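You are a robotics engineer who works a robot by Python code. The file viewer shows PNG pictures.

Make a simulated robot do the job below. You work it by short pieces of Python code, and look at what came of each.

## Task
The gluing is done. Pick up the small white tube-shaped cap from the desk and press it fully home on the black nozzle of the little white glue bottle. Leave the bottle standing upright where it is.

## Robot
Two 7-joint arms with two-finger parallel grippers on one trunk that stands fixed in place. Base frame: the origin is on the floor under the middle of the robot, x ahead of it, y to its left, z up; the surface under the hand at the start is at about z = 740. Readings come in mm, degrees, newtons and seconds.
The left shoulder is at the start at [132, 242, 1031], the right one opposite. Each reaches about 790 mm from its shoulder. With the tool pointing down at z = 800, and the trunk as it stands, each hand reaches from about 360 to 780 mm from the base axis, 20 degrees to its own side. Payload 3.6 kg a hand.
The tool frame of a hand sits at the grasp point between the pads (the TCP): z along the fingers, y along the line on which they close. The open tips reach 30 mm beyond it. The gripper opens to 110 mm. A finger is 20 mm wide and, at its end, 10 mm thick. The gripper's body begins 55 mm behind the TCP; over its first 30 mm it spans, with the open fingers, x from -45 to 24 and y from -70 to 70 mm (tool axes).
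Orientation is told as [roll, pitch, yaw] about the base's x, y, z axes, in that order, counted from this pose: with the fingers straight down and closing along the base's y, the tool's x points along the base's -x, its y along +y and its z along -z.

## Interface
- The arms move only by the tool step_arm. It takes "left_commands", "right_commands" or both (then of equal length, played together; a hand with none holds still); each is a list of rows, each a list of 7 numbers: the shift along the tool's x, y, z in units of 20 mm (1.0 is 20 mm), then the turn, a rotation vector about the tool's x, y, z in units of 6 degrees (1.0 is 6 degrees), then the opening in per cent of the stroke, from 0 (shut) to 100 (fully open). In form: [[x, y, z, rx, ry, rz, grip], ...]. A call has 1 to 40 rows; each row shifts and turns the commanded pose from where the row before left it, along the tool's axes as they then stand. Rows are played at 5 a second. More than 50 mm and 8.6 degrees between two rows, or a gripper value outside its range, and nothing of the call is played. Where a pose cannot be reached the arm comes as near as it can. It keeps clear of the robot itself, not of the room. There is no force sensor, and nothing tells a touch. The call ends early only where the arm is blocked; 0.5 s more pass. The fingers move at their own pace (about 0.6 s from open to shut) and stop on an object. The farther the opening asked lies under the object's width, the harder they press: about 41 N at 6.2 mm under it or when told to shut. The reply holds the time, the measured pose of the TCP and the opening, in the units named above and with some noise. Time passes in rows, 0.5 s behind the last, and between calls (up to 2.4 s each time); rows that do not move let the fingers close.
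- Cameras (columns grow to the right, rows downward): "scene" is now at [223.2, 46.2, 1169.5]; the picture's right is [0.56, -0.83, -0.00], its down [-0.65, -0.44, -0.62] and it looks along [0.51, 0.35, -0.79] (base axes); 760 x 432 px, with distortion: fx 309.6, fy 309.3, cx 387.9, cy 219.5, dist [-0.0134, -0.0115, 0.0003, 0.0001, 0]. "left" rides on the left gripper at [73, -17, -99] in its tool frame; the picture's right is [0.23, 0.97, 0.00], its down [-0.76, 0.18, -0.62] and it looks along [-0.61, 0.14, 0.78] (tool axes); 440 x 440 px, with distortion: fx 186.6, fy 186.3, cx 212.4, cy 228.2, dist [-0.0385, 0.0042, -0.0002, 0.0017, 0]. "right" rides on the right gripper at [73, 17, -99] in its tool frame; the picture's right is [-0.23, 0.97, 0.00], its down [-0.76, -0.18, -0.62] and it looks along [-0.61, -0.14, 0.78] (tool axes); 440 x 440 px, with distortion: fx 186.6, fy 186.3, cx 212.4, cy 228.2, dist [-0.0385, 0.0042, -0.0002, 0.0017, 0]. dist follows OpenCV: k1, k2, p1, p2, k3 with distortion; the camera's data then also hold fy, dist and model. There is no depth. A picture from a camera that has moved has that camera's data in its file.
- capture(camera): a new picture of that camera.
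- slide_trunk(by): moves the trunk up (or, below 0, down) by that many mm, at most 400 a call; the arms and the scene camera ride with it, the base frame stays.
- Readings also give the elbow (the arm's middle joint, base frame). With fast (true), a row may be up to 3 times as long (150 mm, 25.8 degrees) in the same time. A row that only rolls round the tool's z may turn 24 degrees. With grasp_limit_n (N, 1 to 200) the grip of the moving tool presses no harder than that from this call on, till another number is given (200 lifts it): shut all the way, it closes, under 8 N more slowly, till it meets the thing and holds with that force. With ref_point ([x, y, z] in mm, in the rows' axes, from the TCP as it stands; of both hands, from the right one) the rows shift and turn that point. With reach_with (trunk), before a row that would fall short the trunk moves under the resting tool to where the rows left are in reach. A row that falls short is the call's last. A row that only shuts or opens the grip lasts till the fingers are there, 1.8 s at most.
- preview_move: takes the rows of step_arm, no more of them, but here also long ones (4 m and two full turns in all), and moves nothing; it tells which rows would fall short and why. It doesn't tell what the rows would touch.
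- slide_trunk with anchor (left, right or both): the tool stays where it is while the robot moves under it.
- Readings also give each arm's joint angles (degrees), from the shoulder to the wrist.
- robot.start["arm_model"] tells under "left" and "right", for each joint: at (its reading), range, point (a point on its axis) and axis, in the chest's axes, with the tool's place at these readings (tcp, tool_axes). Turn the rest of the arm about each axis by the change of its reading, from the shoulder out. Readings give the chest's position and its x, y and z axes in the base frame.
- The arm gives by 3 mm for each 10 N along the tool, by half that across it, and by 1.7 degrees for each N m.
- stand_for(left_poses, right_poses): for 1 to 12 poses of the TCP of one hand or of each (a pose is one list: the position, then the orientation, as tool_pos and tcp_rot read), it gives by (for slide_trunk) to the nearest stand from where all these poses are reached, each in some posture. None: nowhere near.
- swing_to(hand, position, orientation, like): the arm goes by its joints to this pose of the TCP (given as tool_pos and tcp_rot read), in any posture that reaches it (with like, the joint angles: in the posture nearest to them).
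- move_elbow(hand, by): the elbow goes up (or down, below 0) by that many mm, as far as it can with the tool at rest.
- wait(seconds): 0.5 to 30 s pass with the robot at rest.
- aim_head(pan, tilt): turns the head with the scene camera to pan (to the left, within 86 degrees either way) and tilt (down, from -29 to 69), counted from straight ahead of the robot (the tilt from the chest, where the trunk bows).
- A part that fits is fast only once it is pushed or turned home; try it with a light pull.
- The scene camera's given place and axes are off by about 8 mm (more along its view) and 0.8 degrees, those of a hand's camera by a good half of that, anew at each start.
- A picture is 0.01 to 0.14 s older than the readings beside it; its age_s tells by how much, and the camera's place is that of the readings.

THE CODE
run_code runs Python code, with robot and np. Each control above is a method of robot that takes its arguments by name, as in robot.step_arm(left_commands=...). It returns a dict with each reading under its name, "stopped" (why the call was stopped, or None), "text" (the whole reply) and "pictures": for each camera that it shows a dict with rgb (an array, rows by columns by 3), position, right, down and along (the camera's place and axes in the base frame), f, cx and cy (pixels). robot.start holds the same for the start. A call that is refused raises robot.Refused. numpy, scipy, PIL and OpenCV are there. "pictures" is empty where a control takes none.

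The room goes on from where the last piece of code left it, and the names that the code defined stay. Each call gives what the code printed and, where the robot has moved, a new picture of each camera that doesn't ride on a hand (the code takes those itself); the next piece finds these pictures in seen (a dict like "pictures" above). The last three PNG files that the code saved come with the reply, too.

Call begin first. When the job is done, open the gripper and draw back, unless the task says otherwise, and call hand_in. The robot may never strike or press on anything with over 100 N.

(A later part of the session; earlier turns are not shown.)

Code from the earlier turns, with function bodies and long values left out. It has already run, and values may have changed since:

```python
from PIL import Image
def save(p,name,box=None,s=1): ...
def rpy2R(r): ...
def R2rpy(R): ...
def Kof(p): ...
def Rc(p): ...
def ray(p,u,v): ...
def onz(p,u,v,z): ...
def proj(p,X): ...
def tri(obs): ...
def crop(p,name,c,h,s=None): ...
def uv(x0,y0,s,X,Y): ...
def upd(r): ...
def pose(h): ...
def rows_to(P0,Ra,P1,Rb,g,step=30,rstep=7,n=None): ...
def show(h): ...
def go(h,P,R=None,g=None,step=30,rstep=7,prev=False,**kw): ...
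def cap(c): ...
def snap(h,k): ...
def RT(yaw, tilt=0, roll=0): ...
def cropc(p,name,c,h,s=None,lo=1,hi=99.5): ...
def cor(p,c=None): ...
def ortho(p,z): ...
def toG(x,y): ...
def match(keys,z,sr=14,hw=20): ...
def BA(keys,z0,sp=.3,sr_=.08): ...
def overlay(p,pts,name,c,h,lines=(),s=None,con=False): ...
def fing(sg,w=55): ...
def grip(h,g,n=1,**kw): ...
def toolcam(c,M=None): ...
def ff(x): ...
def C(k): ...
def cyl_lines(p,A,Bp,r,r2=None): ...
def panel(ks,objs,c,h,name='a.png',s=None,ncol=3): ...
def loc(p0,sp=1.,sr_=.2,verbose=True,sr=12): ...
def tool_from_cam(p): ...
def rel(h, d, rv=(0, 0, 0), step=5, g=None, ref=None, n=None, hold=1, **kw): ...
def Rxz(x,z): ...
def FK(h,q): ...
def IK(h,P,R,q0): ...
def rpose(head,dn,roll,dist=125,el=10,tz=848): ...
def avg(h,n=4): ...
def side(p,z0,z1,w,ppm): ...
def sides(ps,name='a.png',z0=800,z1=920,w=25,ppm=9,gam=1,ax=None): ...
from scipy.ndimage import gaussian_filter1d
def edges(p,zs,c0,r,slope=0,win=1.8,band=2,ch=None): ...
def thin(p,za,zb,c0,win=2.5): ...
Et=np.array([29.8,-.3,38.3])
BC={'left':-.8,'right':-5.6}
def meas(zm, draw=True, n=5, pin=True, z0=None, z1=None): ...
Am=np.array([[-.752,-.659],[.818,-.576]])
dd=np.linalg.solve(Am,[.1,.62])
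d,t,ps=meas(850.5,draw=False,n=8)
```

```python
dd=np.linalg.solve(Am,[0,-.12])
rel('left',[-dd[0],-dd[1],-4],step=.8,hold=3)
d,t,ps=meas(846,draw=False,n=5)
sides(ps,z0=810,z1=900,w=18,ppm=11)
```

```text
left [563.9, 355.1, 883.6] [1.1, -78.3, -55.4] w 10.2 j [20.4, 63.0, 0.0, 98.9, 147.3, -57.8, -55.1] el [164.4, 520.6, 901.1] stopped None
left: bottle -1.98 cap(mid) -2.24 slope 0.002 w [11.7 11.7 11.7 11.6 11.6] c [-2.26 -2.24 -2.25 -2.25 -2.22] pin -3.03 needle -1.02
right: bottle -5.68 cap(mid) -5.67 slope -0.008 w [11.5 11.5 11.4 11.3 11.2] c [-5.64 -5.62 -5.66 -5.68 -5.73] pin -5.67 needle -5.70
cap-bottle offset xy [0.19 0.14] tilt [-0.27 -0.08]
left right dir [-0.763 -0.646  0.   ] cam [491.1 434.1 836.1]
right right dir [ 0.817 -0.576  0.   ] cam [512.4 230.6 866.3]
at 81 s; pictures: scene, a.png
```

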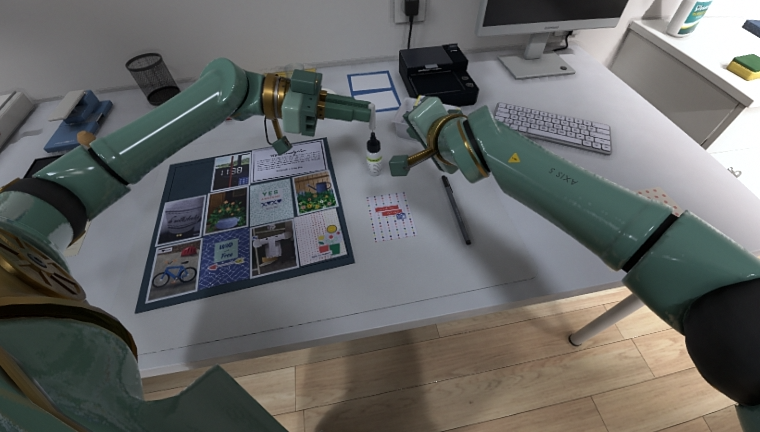

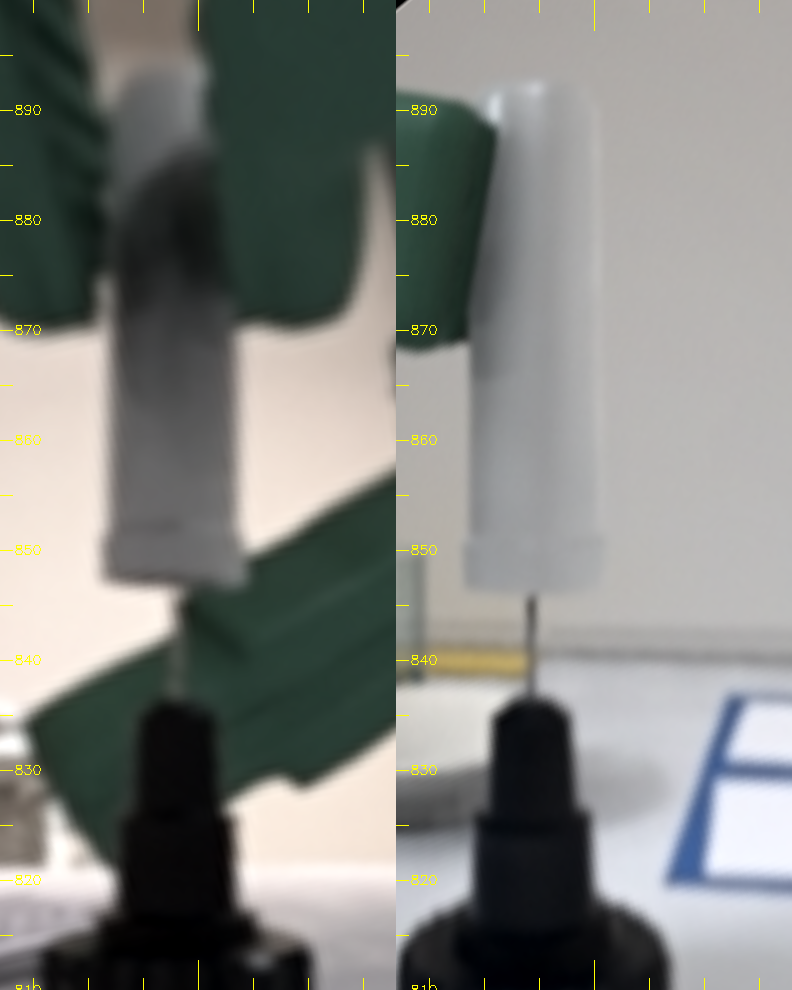

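```python
dd=np.linalg.solve(Am,[-.25,0.1])
rel('left',[-dd[0],-dd[1],-8],step=2.7,hold=0)
d,t,ps=meas(838,draw=False,n=5,pin=False)
sides(ps,z0=805,z1=895,w=18,ppm=11)
```

```text
left [561.8, 355.9, 875.6] [1.3, -78.3, -55.3] w 10.2 j [20.0, 62.1, -0.1, 98.3, 147.1, -58.2, -56.0] el [161.2, 518.0, 899.0] stopped None
left: bottle -1.39 cap(mid) -1.69 slope -0.025 w [12.5 11.7 11.7 11.7 11.6] c [-1.39 -1.78 -1.76 -1.78 -1.75]
right: bottle -5.63 cap(mid) -6.08 slope -0.028 w [11.7 11.5 11.4 11.1 11.1] c [-5.91 -5.98 -6.1  -6.18 -6.22]
cap-bottle offset xy [-0.09  0.53] tilt [-0.1   2.14]
left right dir [-0.761 -0.649  0.   ] cam [490.4 434.1 827.6]
right right dir [ 0.817 -0.576  0.   ] cam [512.4 230.6 866.4]
at 82 s; pictures: scene, a.png
```

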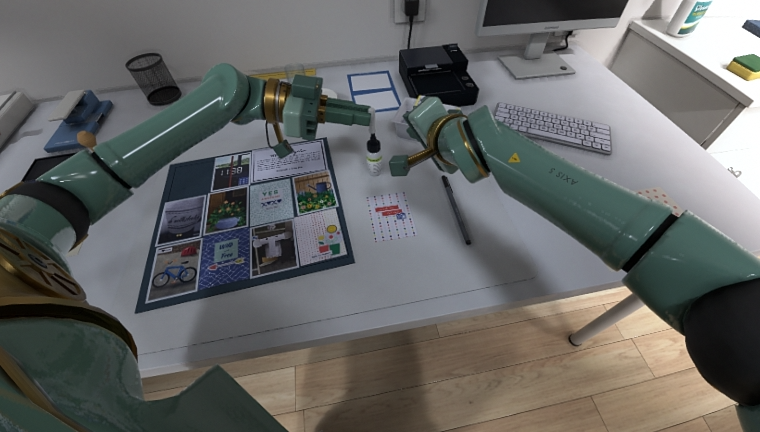

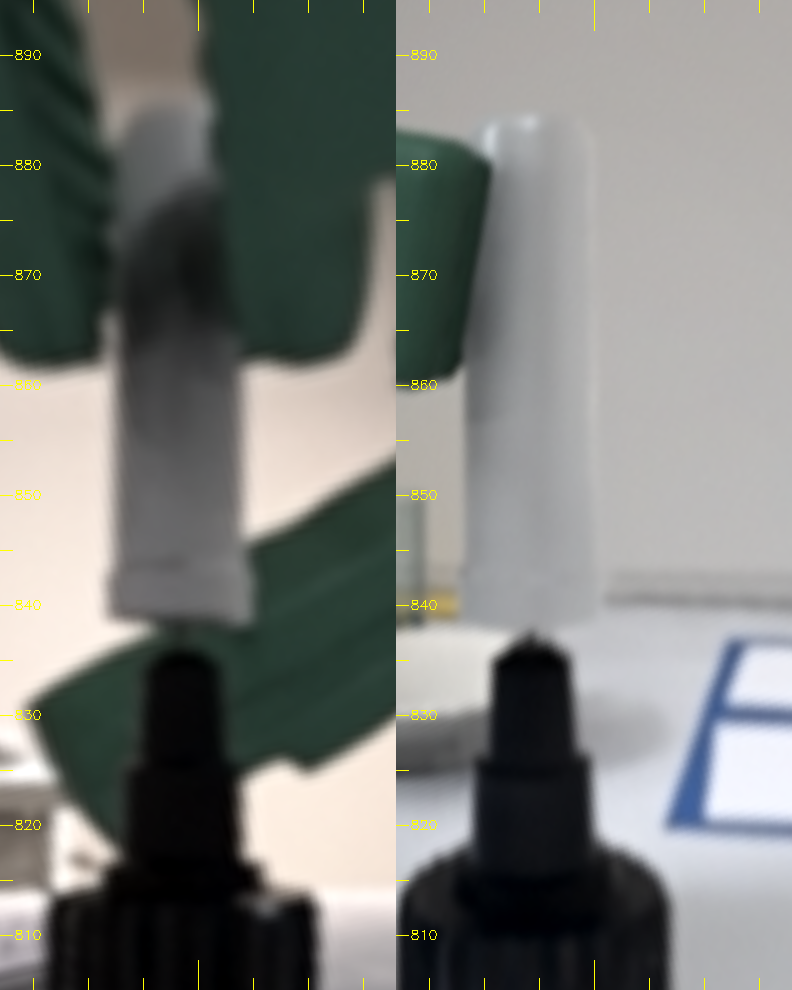

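```python
dd=np.linalg.solve(Am,[-.3,-0.2])
rel('left',[-dd[0],-dd[1],-10],step=2.6,hold=0)
d,t,ps=meas(828,draw=False,n=5,pin=False)
sides(ps,z0=800,z1=885,w=18,ppm=11)
```

```text
left [560.0, 355.0, 863.8] [1.0, -78.3, -55.1] w 10.2 j [19.7, 60.8, -0.4, 97.6, 146.6, -58.5, -57.0] el [161.3, 512.4, 886.4] stopped None
left: bottle -0.16 cap(mid) 0.44 slope -0.026 w [12.1 12.  12.  11.4 11.5] c [0.55 0.54 0.53 0.24 0.33]
right: bottle -5.66 cap(mid) -5.52 slope -0.013 w [11.9 11.7 12.2 11.6 11.4] c [-5.5  -5.51 -5.31 -5.59 -5.66]
cap-bottle offset xy [-0.23 -0.68] tilt [0.52 1.5 ]
left right dir [-0.751 -0.661  0.   ] cam [489.8 431.5 817.9]
right right dir [ 0.817 -0.576  0.   ] cam [512.4 230.6 866.3]
at 83 s; pictures: scene, a.png
```

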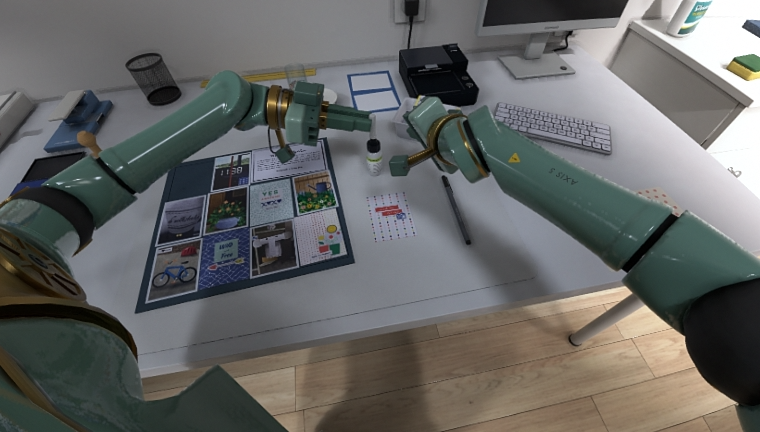

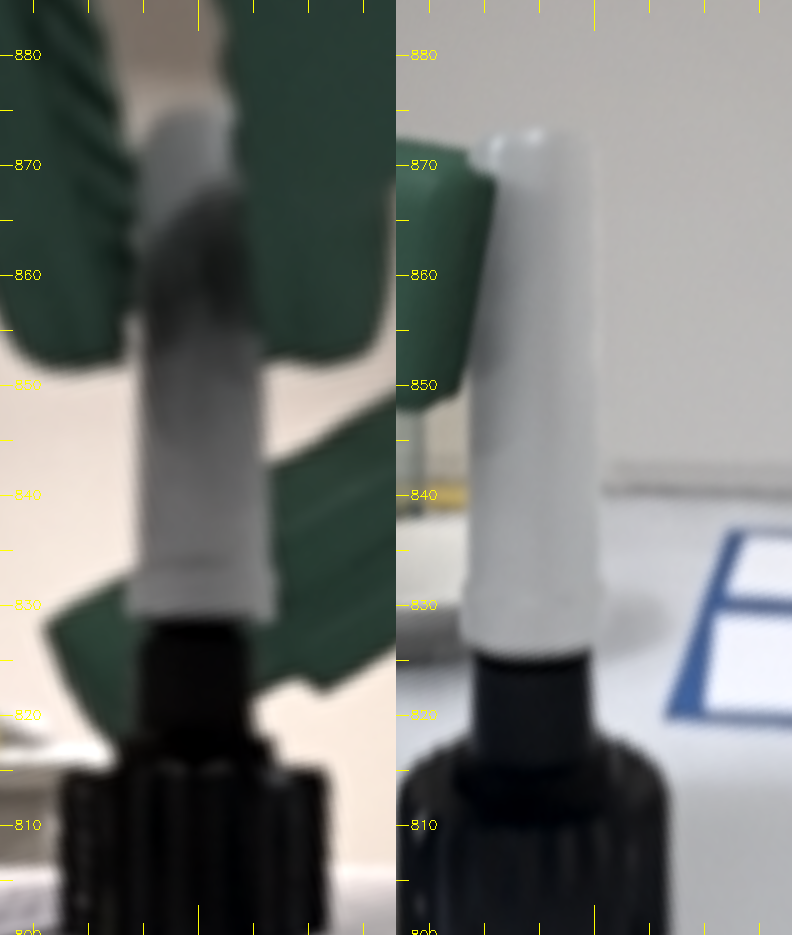

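```python
H=[ps]
dd=np.linalg.solve(Am,[.42,0.08])
rel('left',[-dd[0],-dd[1],-5],step=1.7,hold=0)
d,t,ps=meas(822,draw=False,n=5,pin=False);H.append(ps)
sides(ps,z0=795,z1=880,w=18,ppm=11)
ims=[overlay(dict(rgb=q[0]['rgb'].astype(np.uint8)),[],None,(214,175),45,s=6) for q in H[-2:]];Image.fromarray(np.hstack(ims)).save('b.png')
```

```text
left [562.2, 355.5, 859.8] [1.3, -78.2, -55.6] w 10.2 j [19.8, 60.2, -0.6, 97.0, 146.6, -59.0, -57.6] el [162.5, 511.1, 889.1] stopped None
left: bottle -0.58 cap(mid) -0.55 slope 0.046 w [12.8 12.3 12.  12.1 12.9] c [-0.79 -0.66 -0.6  -0.58 -0.15]
right: bottle -5.56 cap(mid) -5.45 slope 0.014 w [12.7 11.6 11.8 11.6 12.4] c [-5.35 -5.64 -5.57 -5.55 -5.17]
cap-bottle offset xy [ 0.09 -0.18] tilt [-0.88 -3.17]
left right dir [-0.758 -0.652  0.   ] cam [490.7 432.9 813. ]
right right dir [ 0.817 -0.576  0.   ] cam [512.4 230.6 866.3]
at 84 s; pictures: scene, a.png, b.png
```

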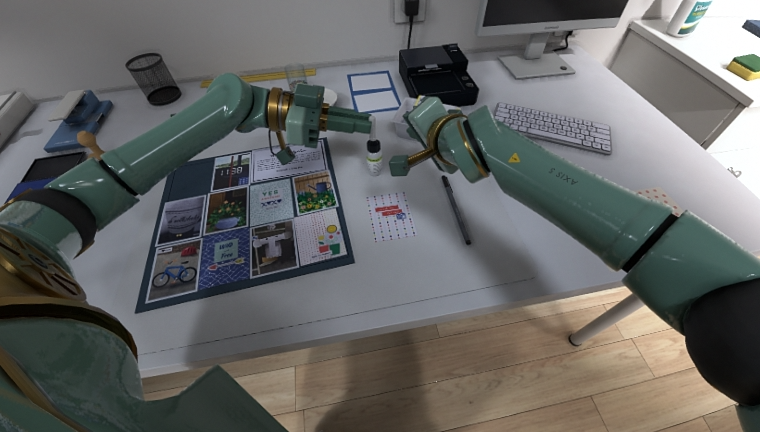

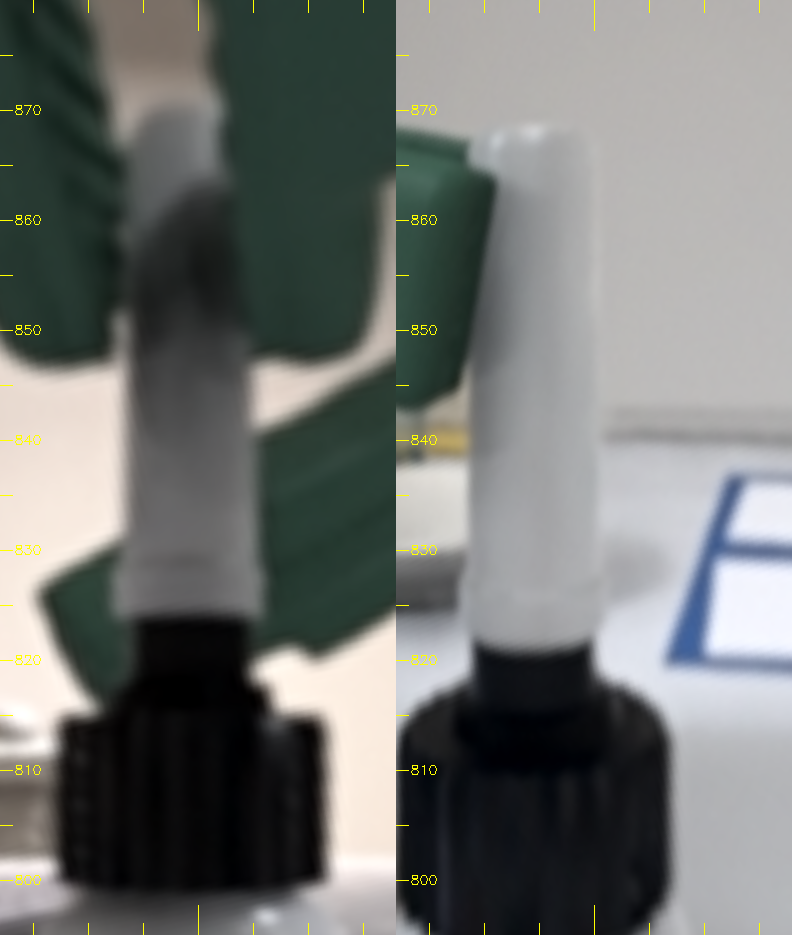

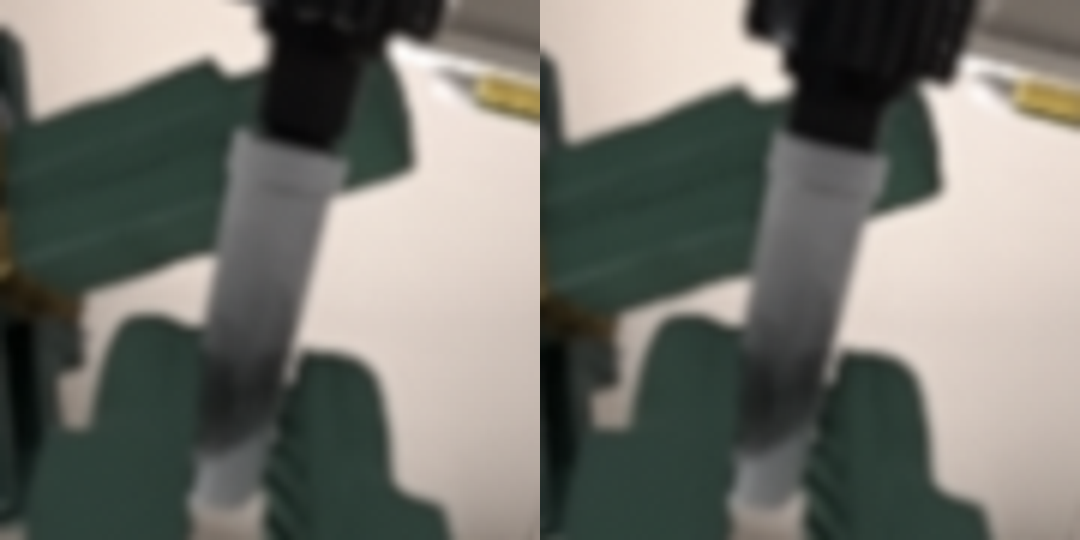

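```python
def vprof(p,c,za,zb,hw=2):
    im,_=side(p,za,zb,25,10);a=im[:,int((25+c-hw)*10):int((25+c+hw)*10)].mean((1,2));zs=zb-(np.arange(len(a))+.5)/10
    g=gaussian_filter1d(a,3,order=1);return zs,a,g
def gap(ps):
    l,r=ps;cl=edges(l,[803,806,809],BC['left'],12.35,win=3)[:,1].mean();BC['left']=cl
    zs,a,g=vprof(l,cl,810,832);zm=zs[g.argmin()]
    zs,a,g=vprof(l,cl,790,806,5);zb=zs[g.argmax()]
    cr=edges(r,[802,805,808],BC['right'],12.35,win=3)[:,1].mean()
    zs,a,g=vprof(r,cr,808,830);zr=zs[g.argmin()]
    zs,a,g=vprof(r,cr,786,800,3);zrb=zs[g.argmax()]
    print(f'left: mouth-collarbottom {zm-zb:.2f} | right: mouth front {zr:.2f} collar bottom {zrb:.2f} bottle x {cr:.2f}')
def look():
    ps=[cor(avg('left',4)),cor(avg('right',4))];H.append(ps);gap(ps);return ps
gap(H[0]);gap(H[1])
rel('left',[0,0,-3.5],step=1.8,hold=0);ps=look()
rel('left',[0,0,-3],step=1.5,hold=0);ps=look()
sides(ps,z0=790,z1=875,w=18,ppm=11)
ims=[overlay(dict(rgb=q[0]['rgb'].astype(np.uint8)),[],None,(214,175),45,s=6) for q in H[-3:]];Image.fromarray(np.hstack(ims)).save('b.png')
```

```text
left: mouth-collarbottom 30.30 | right: mouth front 825.25 collar bottom 791.95 bottle x -5.56
left: mouth-collarbottom 25.30 | right: mouth front 820.85 collar bottom 791.85 bottle x -5.48
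left [560.9, 355.6, 854.6] [1.3, -78.2, -55.6] w 10.2 j [19.8, 59.8, -0.8, 96.6, 146.4, -59.1, -57.9] el [162.3, 511.8, 885.3] stopped None
left: mouth-collarbottom 21.10 | right: mouth front 816.55 collar bottom 791.85 bottle x -5.52
left [561.6, 354.8, 853.6] [1.2, -78.2, -55.3] w 10.2 j [19.7, 59.5, -0.8, 96.4, 146.2, -59.2, -58.2] el [165.8, 508.2, 883.2] stopped None
left: mouth-collarbottom 27.70 | right: mouth front 814.15 collar bottom 791.75 bottle x -5.45
left right dir [-0.752 -0.659  0.   ] cam [490.  431.7 806.6]
right right dir [ 0.817 -0.576  0.   ] cam [512.4 230.6 866.4]
at 86 s; pictures: scene, a.png, b.png
```

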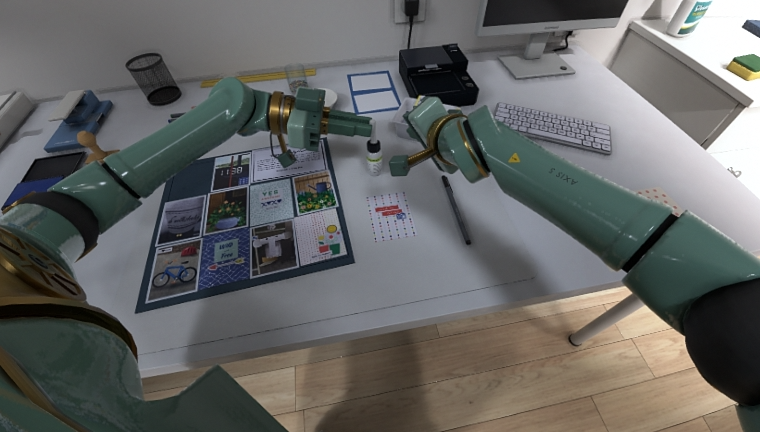

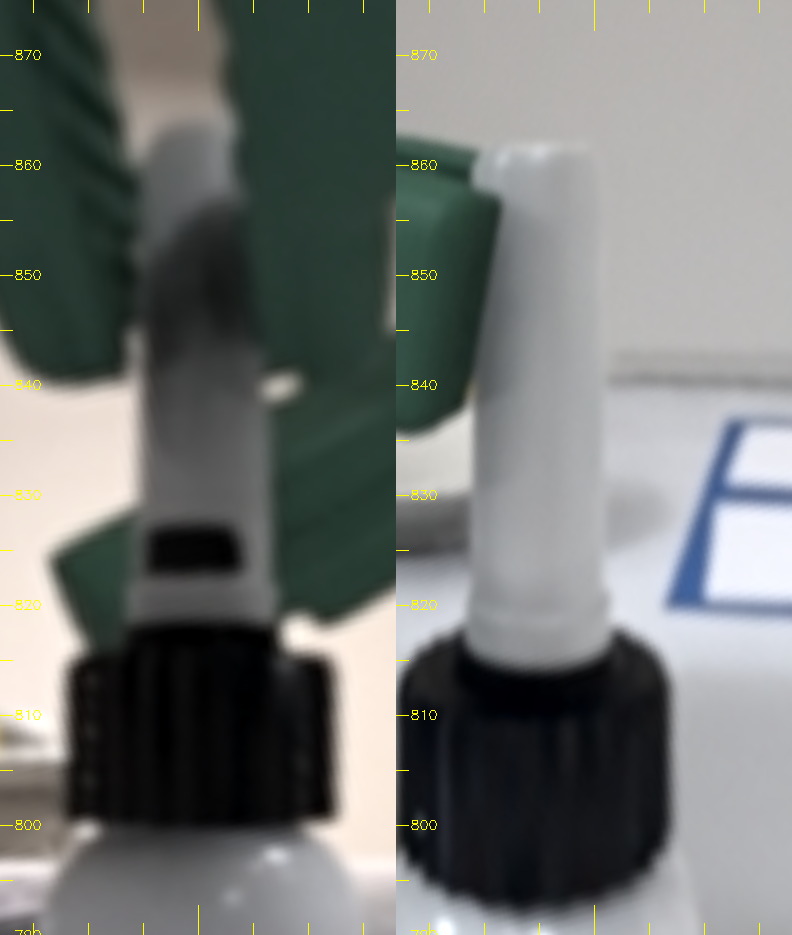

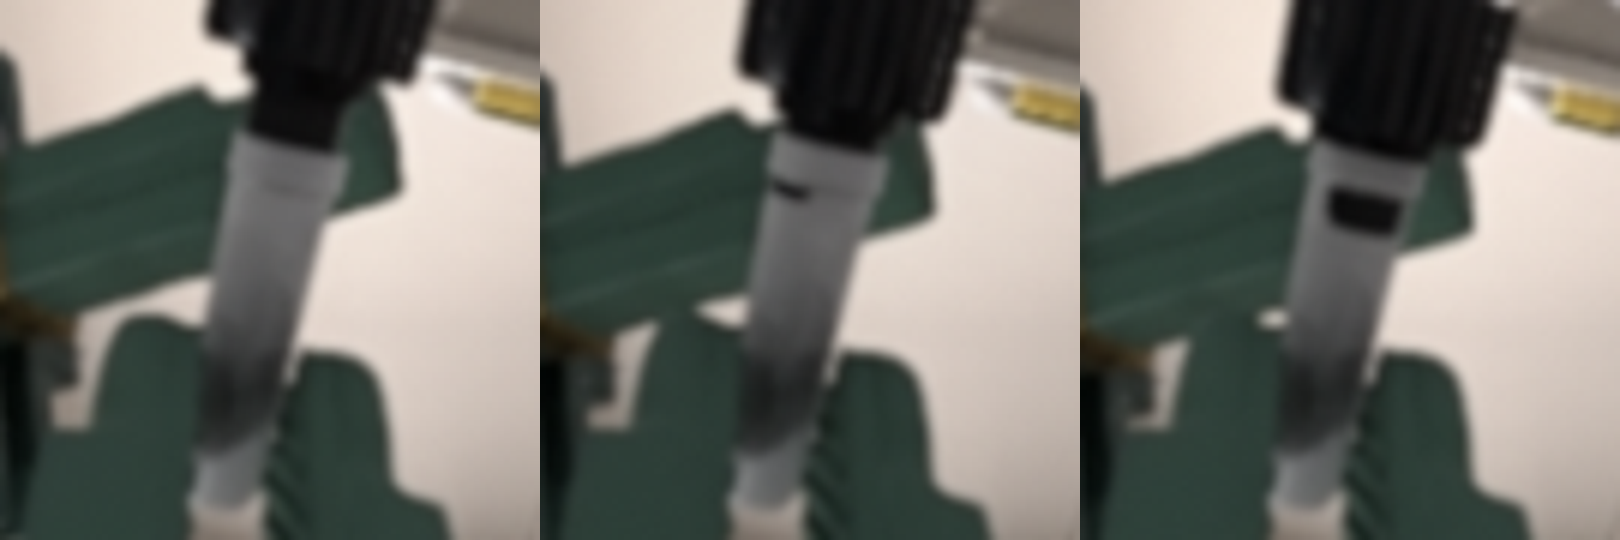

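```python
def gap(ps):
    l,r=ps;cl=edges(l,[803,806,809],BC['left'],12.35,win=3)[:,1].mean();BC['left']=cl
    zs,a,g=vprof(l,cl,790,806,5);zb=zs[g.argmax()]
    zs,a,g=vprof(l,cl,zb+13,zb+22);zm=zs[g.argmin()]
    cr=edges(r,[802,805,808],BC['right'],12.35,win=3)[:,1].mean()
    zs,a,g=vprof(r,cr,808,818);zr=zs[g.argmin()]
    zs,a,g=vprof(r,cr,786,800,3);zrb=zs[g.argmax()]
    e=edges(r,[844,848,852,856],cr,5.6,win=1.5)
    print(f'left: mouth-collarbottom {zm-zb:.2f} | right: mouth front {zr:.2f} collar bottom {zrb:.2f} bottle x {cr:.2f} cap right edge',(e[:,1]+e[:,2]/2).round(2))
gap(H[-2]);gap(H[-1])
dd=np.linalg.solve(Am,[0,0.5])
rel('left',[-dd[0],-dd[1],-1.5],step=1,hold=0);ps=look()
sides(ps,z0=790,z1=875,w=18,ppm=11)
ims=[overlay(dict(rgb=q[0]['rgb'].astype(np.uint8)),[],None,(214,175),45,s=6) for q in H[-3:]];Image.fromarray(np.hstack(ims)).save('b.png')
```

```text
left: mouth-collarbottom 21.15 | right: mouth front 816.55 collar bottom 791.85 bottle x -5.52 cap right edge [0.37 0.03 0.05 0.07]
left: mouth-collarbottom 18.95 | right: mouth front 814.15 collar bottom 791.75 bottle x -5.45 cap right edge [0.23 0.25 0.26 0.36]
left [560.5, 356.2, 852.3] [1.1, -78.2, -55.2] w 10.2 j [19.7, 59.3, -0.8, 96.2, 146.4, -59.4, -58.3] el [160.4, 509.1, 881.0] stopped None
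left: mouth-collarbottom 19.05 | right: mouth front 814.85 collar bottom 792.05 bottle x -5.53 cap right edge [-0.28 -0.35 -0.33 -0.46]
left right dir [-0.754 -0.657  0.   ] cam [489.3 433.2 804.4]
right right dir [ 0.817 -0.576  0.   ] cam [512.4 230.6 866.3]
at 87 s; pictures: scene, a.png, b.png
```

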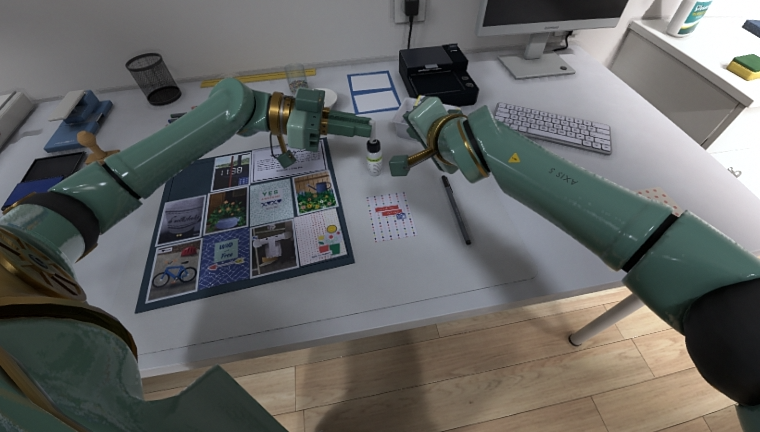

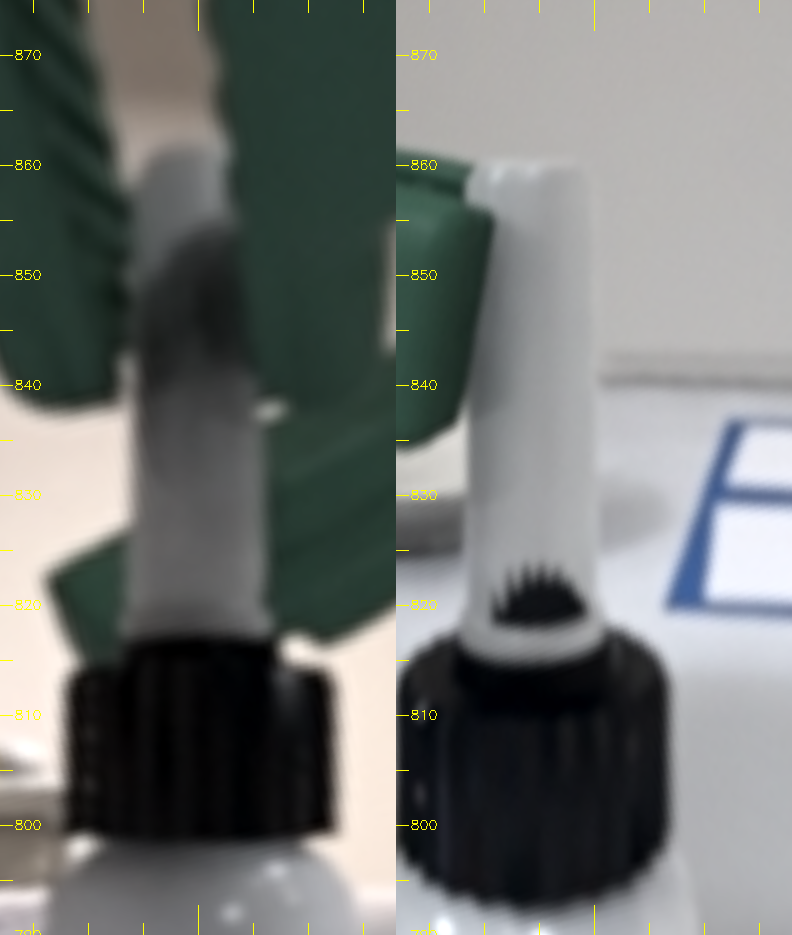

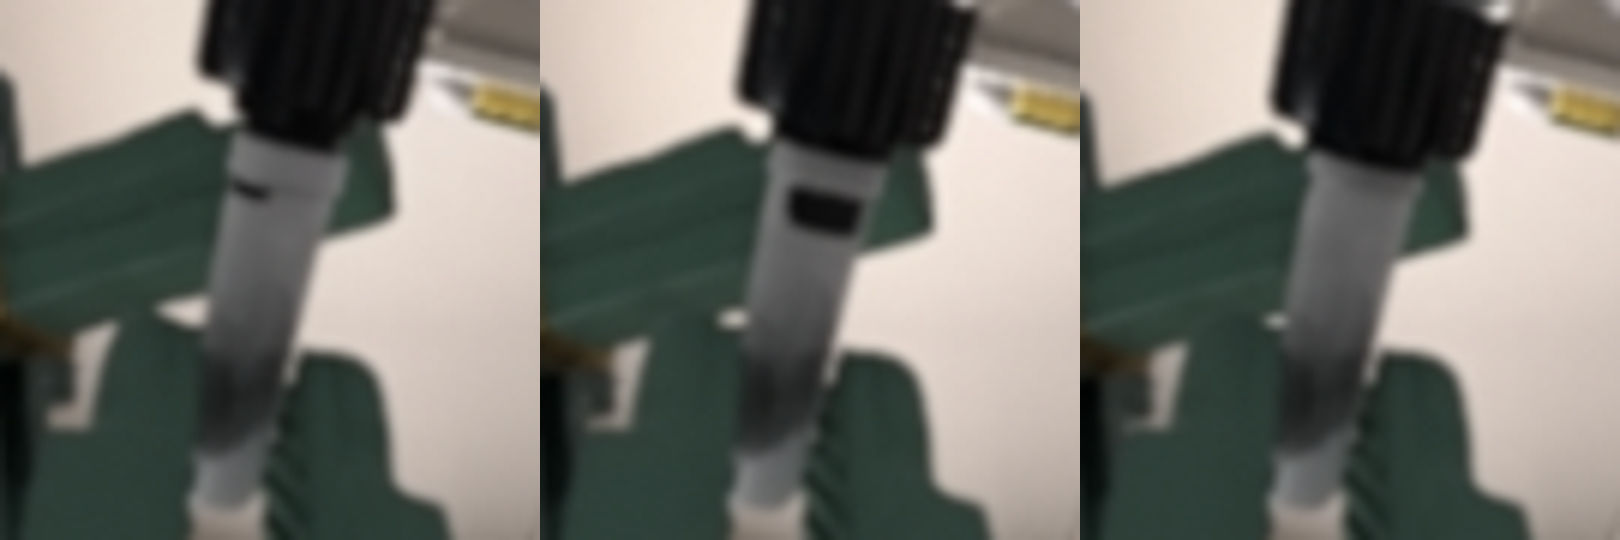

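```python
def tops(ps):
    r=ps[1];zs,a,g=vprof(r,-5.6,850,872,2.5);zt=zs[g.argmax()]
    zs,a,g=vprof(r,-18,826,842,1);zf=zs[g.argmax()]
    zs,a,g=vprof(r,-16,850,872,1);zf2=zs[g.argmin()]
    print(f'cap top {zt:.2f} finger low edge {zf:.2f} finger top edge {zf2:.2f}')
for q in H[1:]:tops(q)
rel('left',[.08,-.25,-1.5],step=1,hold=0);ps=look();tops(ps)
rel('left',[0,0,-1.5],step=1,hold=0);ps=look();tops(ps)
sides([H[-2][1]]+ps,z0=790,z1=875,w=18,ppm=11)
ims=[overlay(dict(rgb=q[0]['rgb'].astype(np.uint8)),[],None,(214,175),45,s=6) for q in H[-3:]];Image.fromarray(np.hstack(ims)).save('b.png')
```

```text
cap top 868.75 finger low edge 837.55 finger top edge 868.05
cap top 864.75 finger low edge 837.75 finger top edge 864.65
cap top 862.05 finger low edge 835.55 finger top edge 862.35
cap top 860.65 finger low edge 834.15 finger top edge 861.05
left [560.8, 354.9, 851.9] [1.3, -78.5, -55.4] w 10.2 j [19.5, 59.2, -0.7, 96.2, 146.3, -59.3, -58.5] el [160.8, 510.4, 882.1] stopped None
left: mouth-collarbottom 18.95 | right: mouth front 814.55 collar bottom 791.35 bottle x -5.49 cap right edge [-0.33 -0.32 -0.33 -0.45]
cap top 860.05 finger low edge 833.15 finger top edge 860.45
left [561.0, 355.0, 852.1] [1.1, -78.5, -55.2] w 10.2 j [19.6, 59.0, -0.7, 96.0, 146.4, -59.5, -58.6] el [160.8, 510.4, 882.1] stopped None
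left: mouth-collarbottom 18.85 | right: mouth front 814.35 collar bottom 791.25 bottle x -5.22 cap right edge [-0.02 -0.08 -0.04 -0.29]
cap top 860.35 finger low edge 833.55 finger top edge 860.65
right right dir [ 0.817 -0.576  0.   ] cam [512.3 230.5 866.5]
left right dir [-0.755 -0.656  0.   ] cam [489.8 432.8 803.6]
right right dir [ 0.816 -0.577  0.   ] cam [512.1 230.5 866.5]
at 88 s; pictures: scene, a.png, b.png
```

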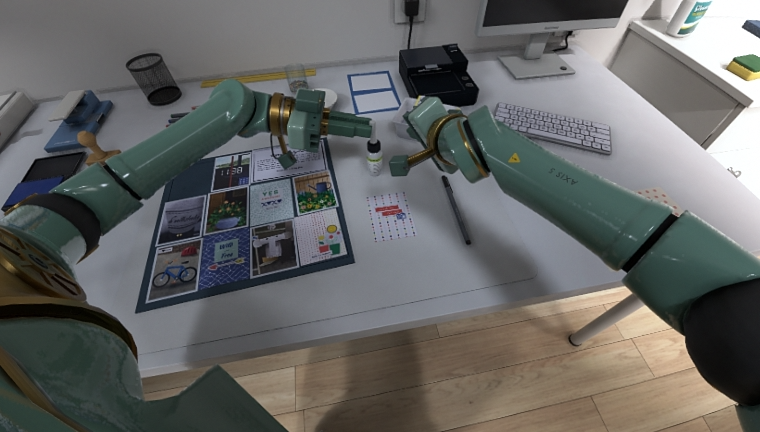

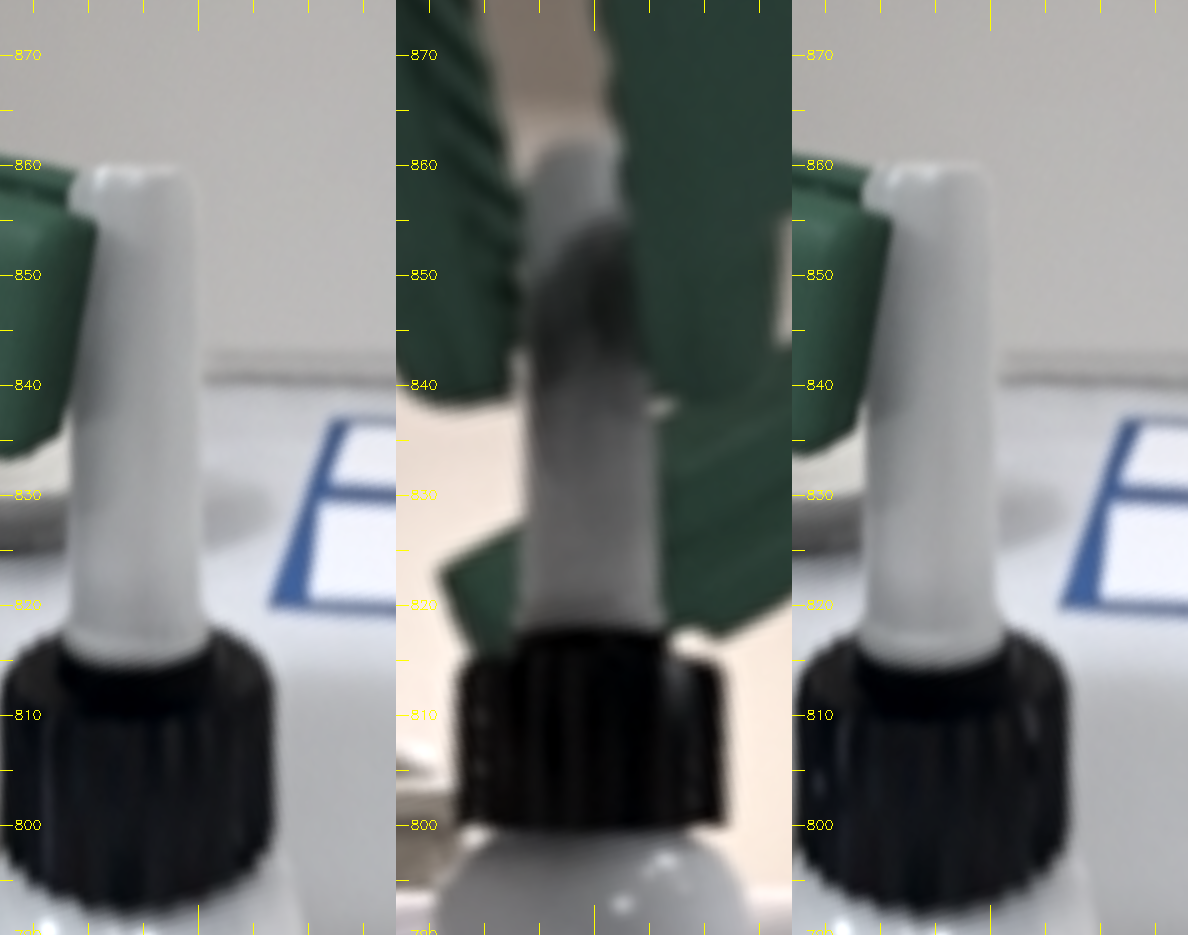

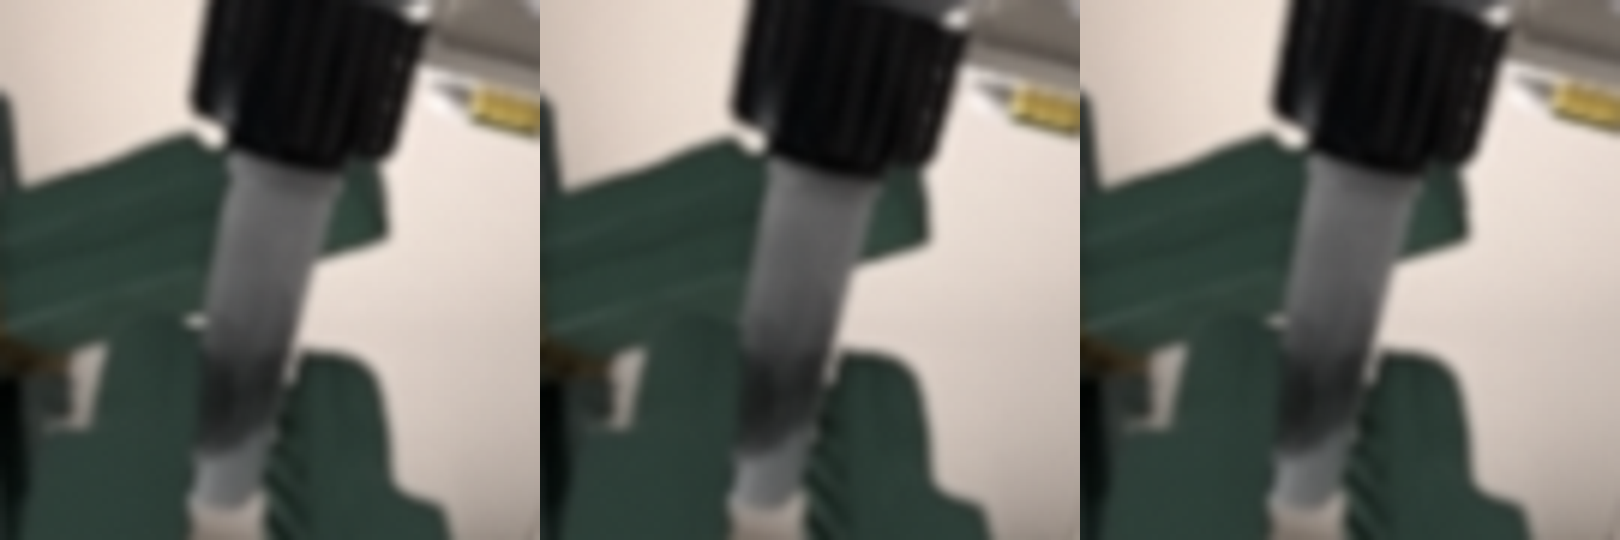

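```python
rel('left',[0,0,-2.5],step=.9,hold=2);ps=look();tops(ps)
sides([H[-2][1]]+ps,z0=735,z1=875,w=22,ppm=7)
ims=[overlay(dict(rgb=q[0]['rgb'].astype(np.uint8)),[],None,(214,175),45,s=6) for q in H[-3:]];Image.fromarray(np.hstack(ims)).save('b.png')
```

```text
left [561.2, 355.3, 851.9] [-0.1, -78.7, -54.0] w 10.2 j [19.7, 58.8, -0.7, 95.9, 146.6, -59.5, -58.5] el [161.8, 507.1, 880.7] stopped None
left: mouth-collarbottom 18.65 | right: mouth front 814.35 collar bottom 791.25 bottle x -5.25 cap right edge [-0.14 -0.25 -0.14 -0.38]
cap top 860.25 finger low edge 833.55 finger top edge 860.55
right right dir [ 0.816 -0.577  0.   ] cam [512.1 230.5 866.5]
left right dir [-0.753 -0.658  0.   ] cam [490.  432.  803.4]
right right dir [ 0.816 -0.578  0.   ] cam [511.8 230.2 866.6]
at 89 s; pictures: scene, a.png, b.png
```

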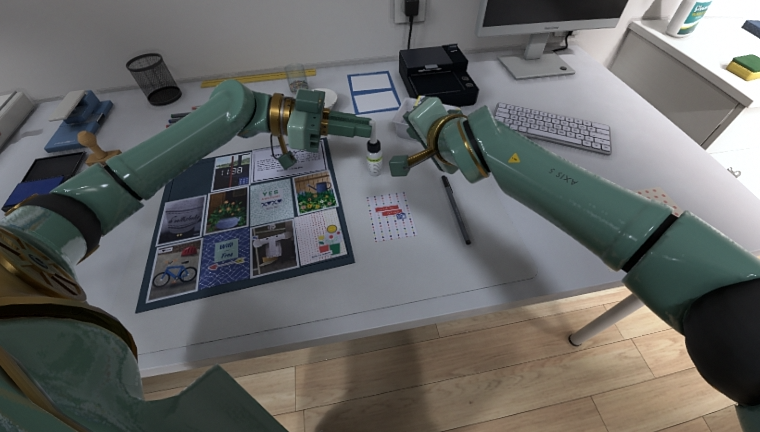

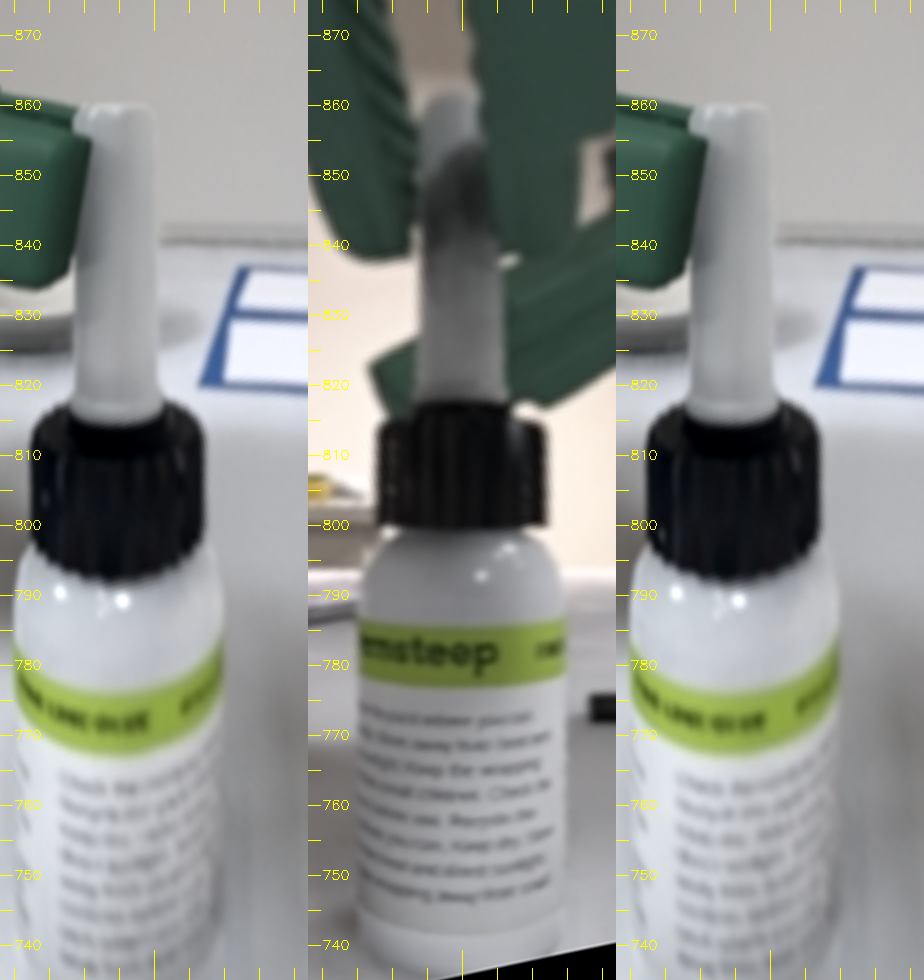

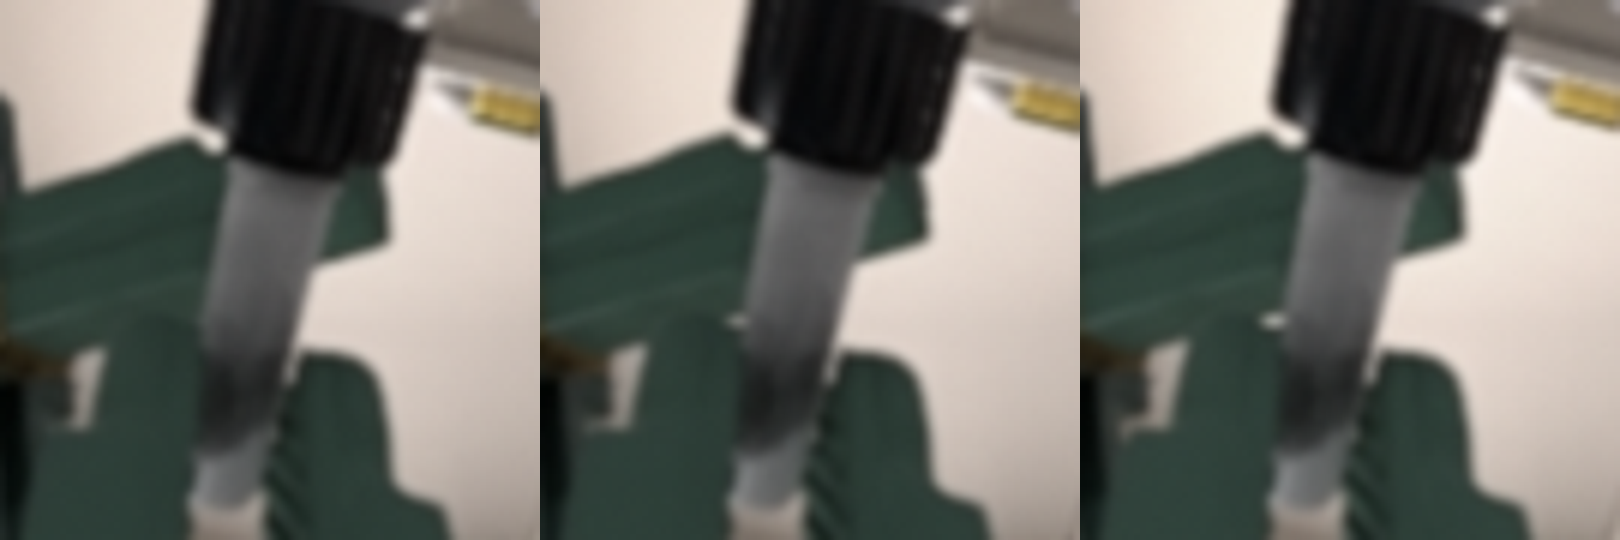

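```python
rel('left',[0,0,4.5],step=1.5,hold=0);ps=look();tops(ps)
rel('left',[0,0,3.5],step=1.2,hold=2);ps=look();tops(ps)
sides([H[-3][1],H[-2][1],ps[1],ps[0]],z0=725,z1=875,w=22,ppm=7)
ims=[overlay(dict(rgb=q[0]['rgb'].astype(np.uint8)),[],None,(214,175),45,s=6) for q in H[-3:]];Image.fromarray(np.hstack(ims)).save('b.png')
```

```text
left [561.1, 355.0, 852.3] [0.0, -78.4, -54.1] w 10.2 j [19.4, 59.1, -0.5, 96.3, 146.3, -59.2, -58.3] el [163.1, 506.5, 881.2] stopped None
left: mouth-collarbottom 18.95 | right: mouth front 814.45 collar bottom 791.35 bottle x -5.22 cap right edge [ 0.14 -0.04 -0.28 -0.23]
cap top 860.55 finger low edge 833.95 finger top edge 860.85
left [562.2, 355.1, 855.1] [-0.3, -78.1, -53.7] w 10.2 j [19.6, 59.6, -0.7, 96.7, 146.0, -59.0, -57.5] el [164.6, 509.4, 885.3] stopped None
left: mouth-collarbottom 19.15 | right: mouth front 814.95 collar bottom 792.25 bottle x -5.36 cap right edge [0.4  0.28 0.2  0.36]
cap top 863.45 finger low edge 837.05 finger top edge 863.55
right right dir [ 0.816 -0.578  0.   ] cam [511.8 230.2 866.6]
right right dir [ 0.817 -0.576  0.   ] cam [512.4 230.6 866.4]
right right dir [ 0.817 -0.576  0.   ] cam [512.4 230.6 866.5]
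left right dir [-0.754 -0.657  0.   ] cam [489.7 432.7 809.1]
at 91 s; pictures: scene, a.png, b.png
```

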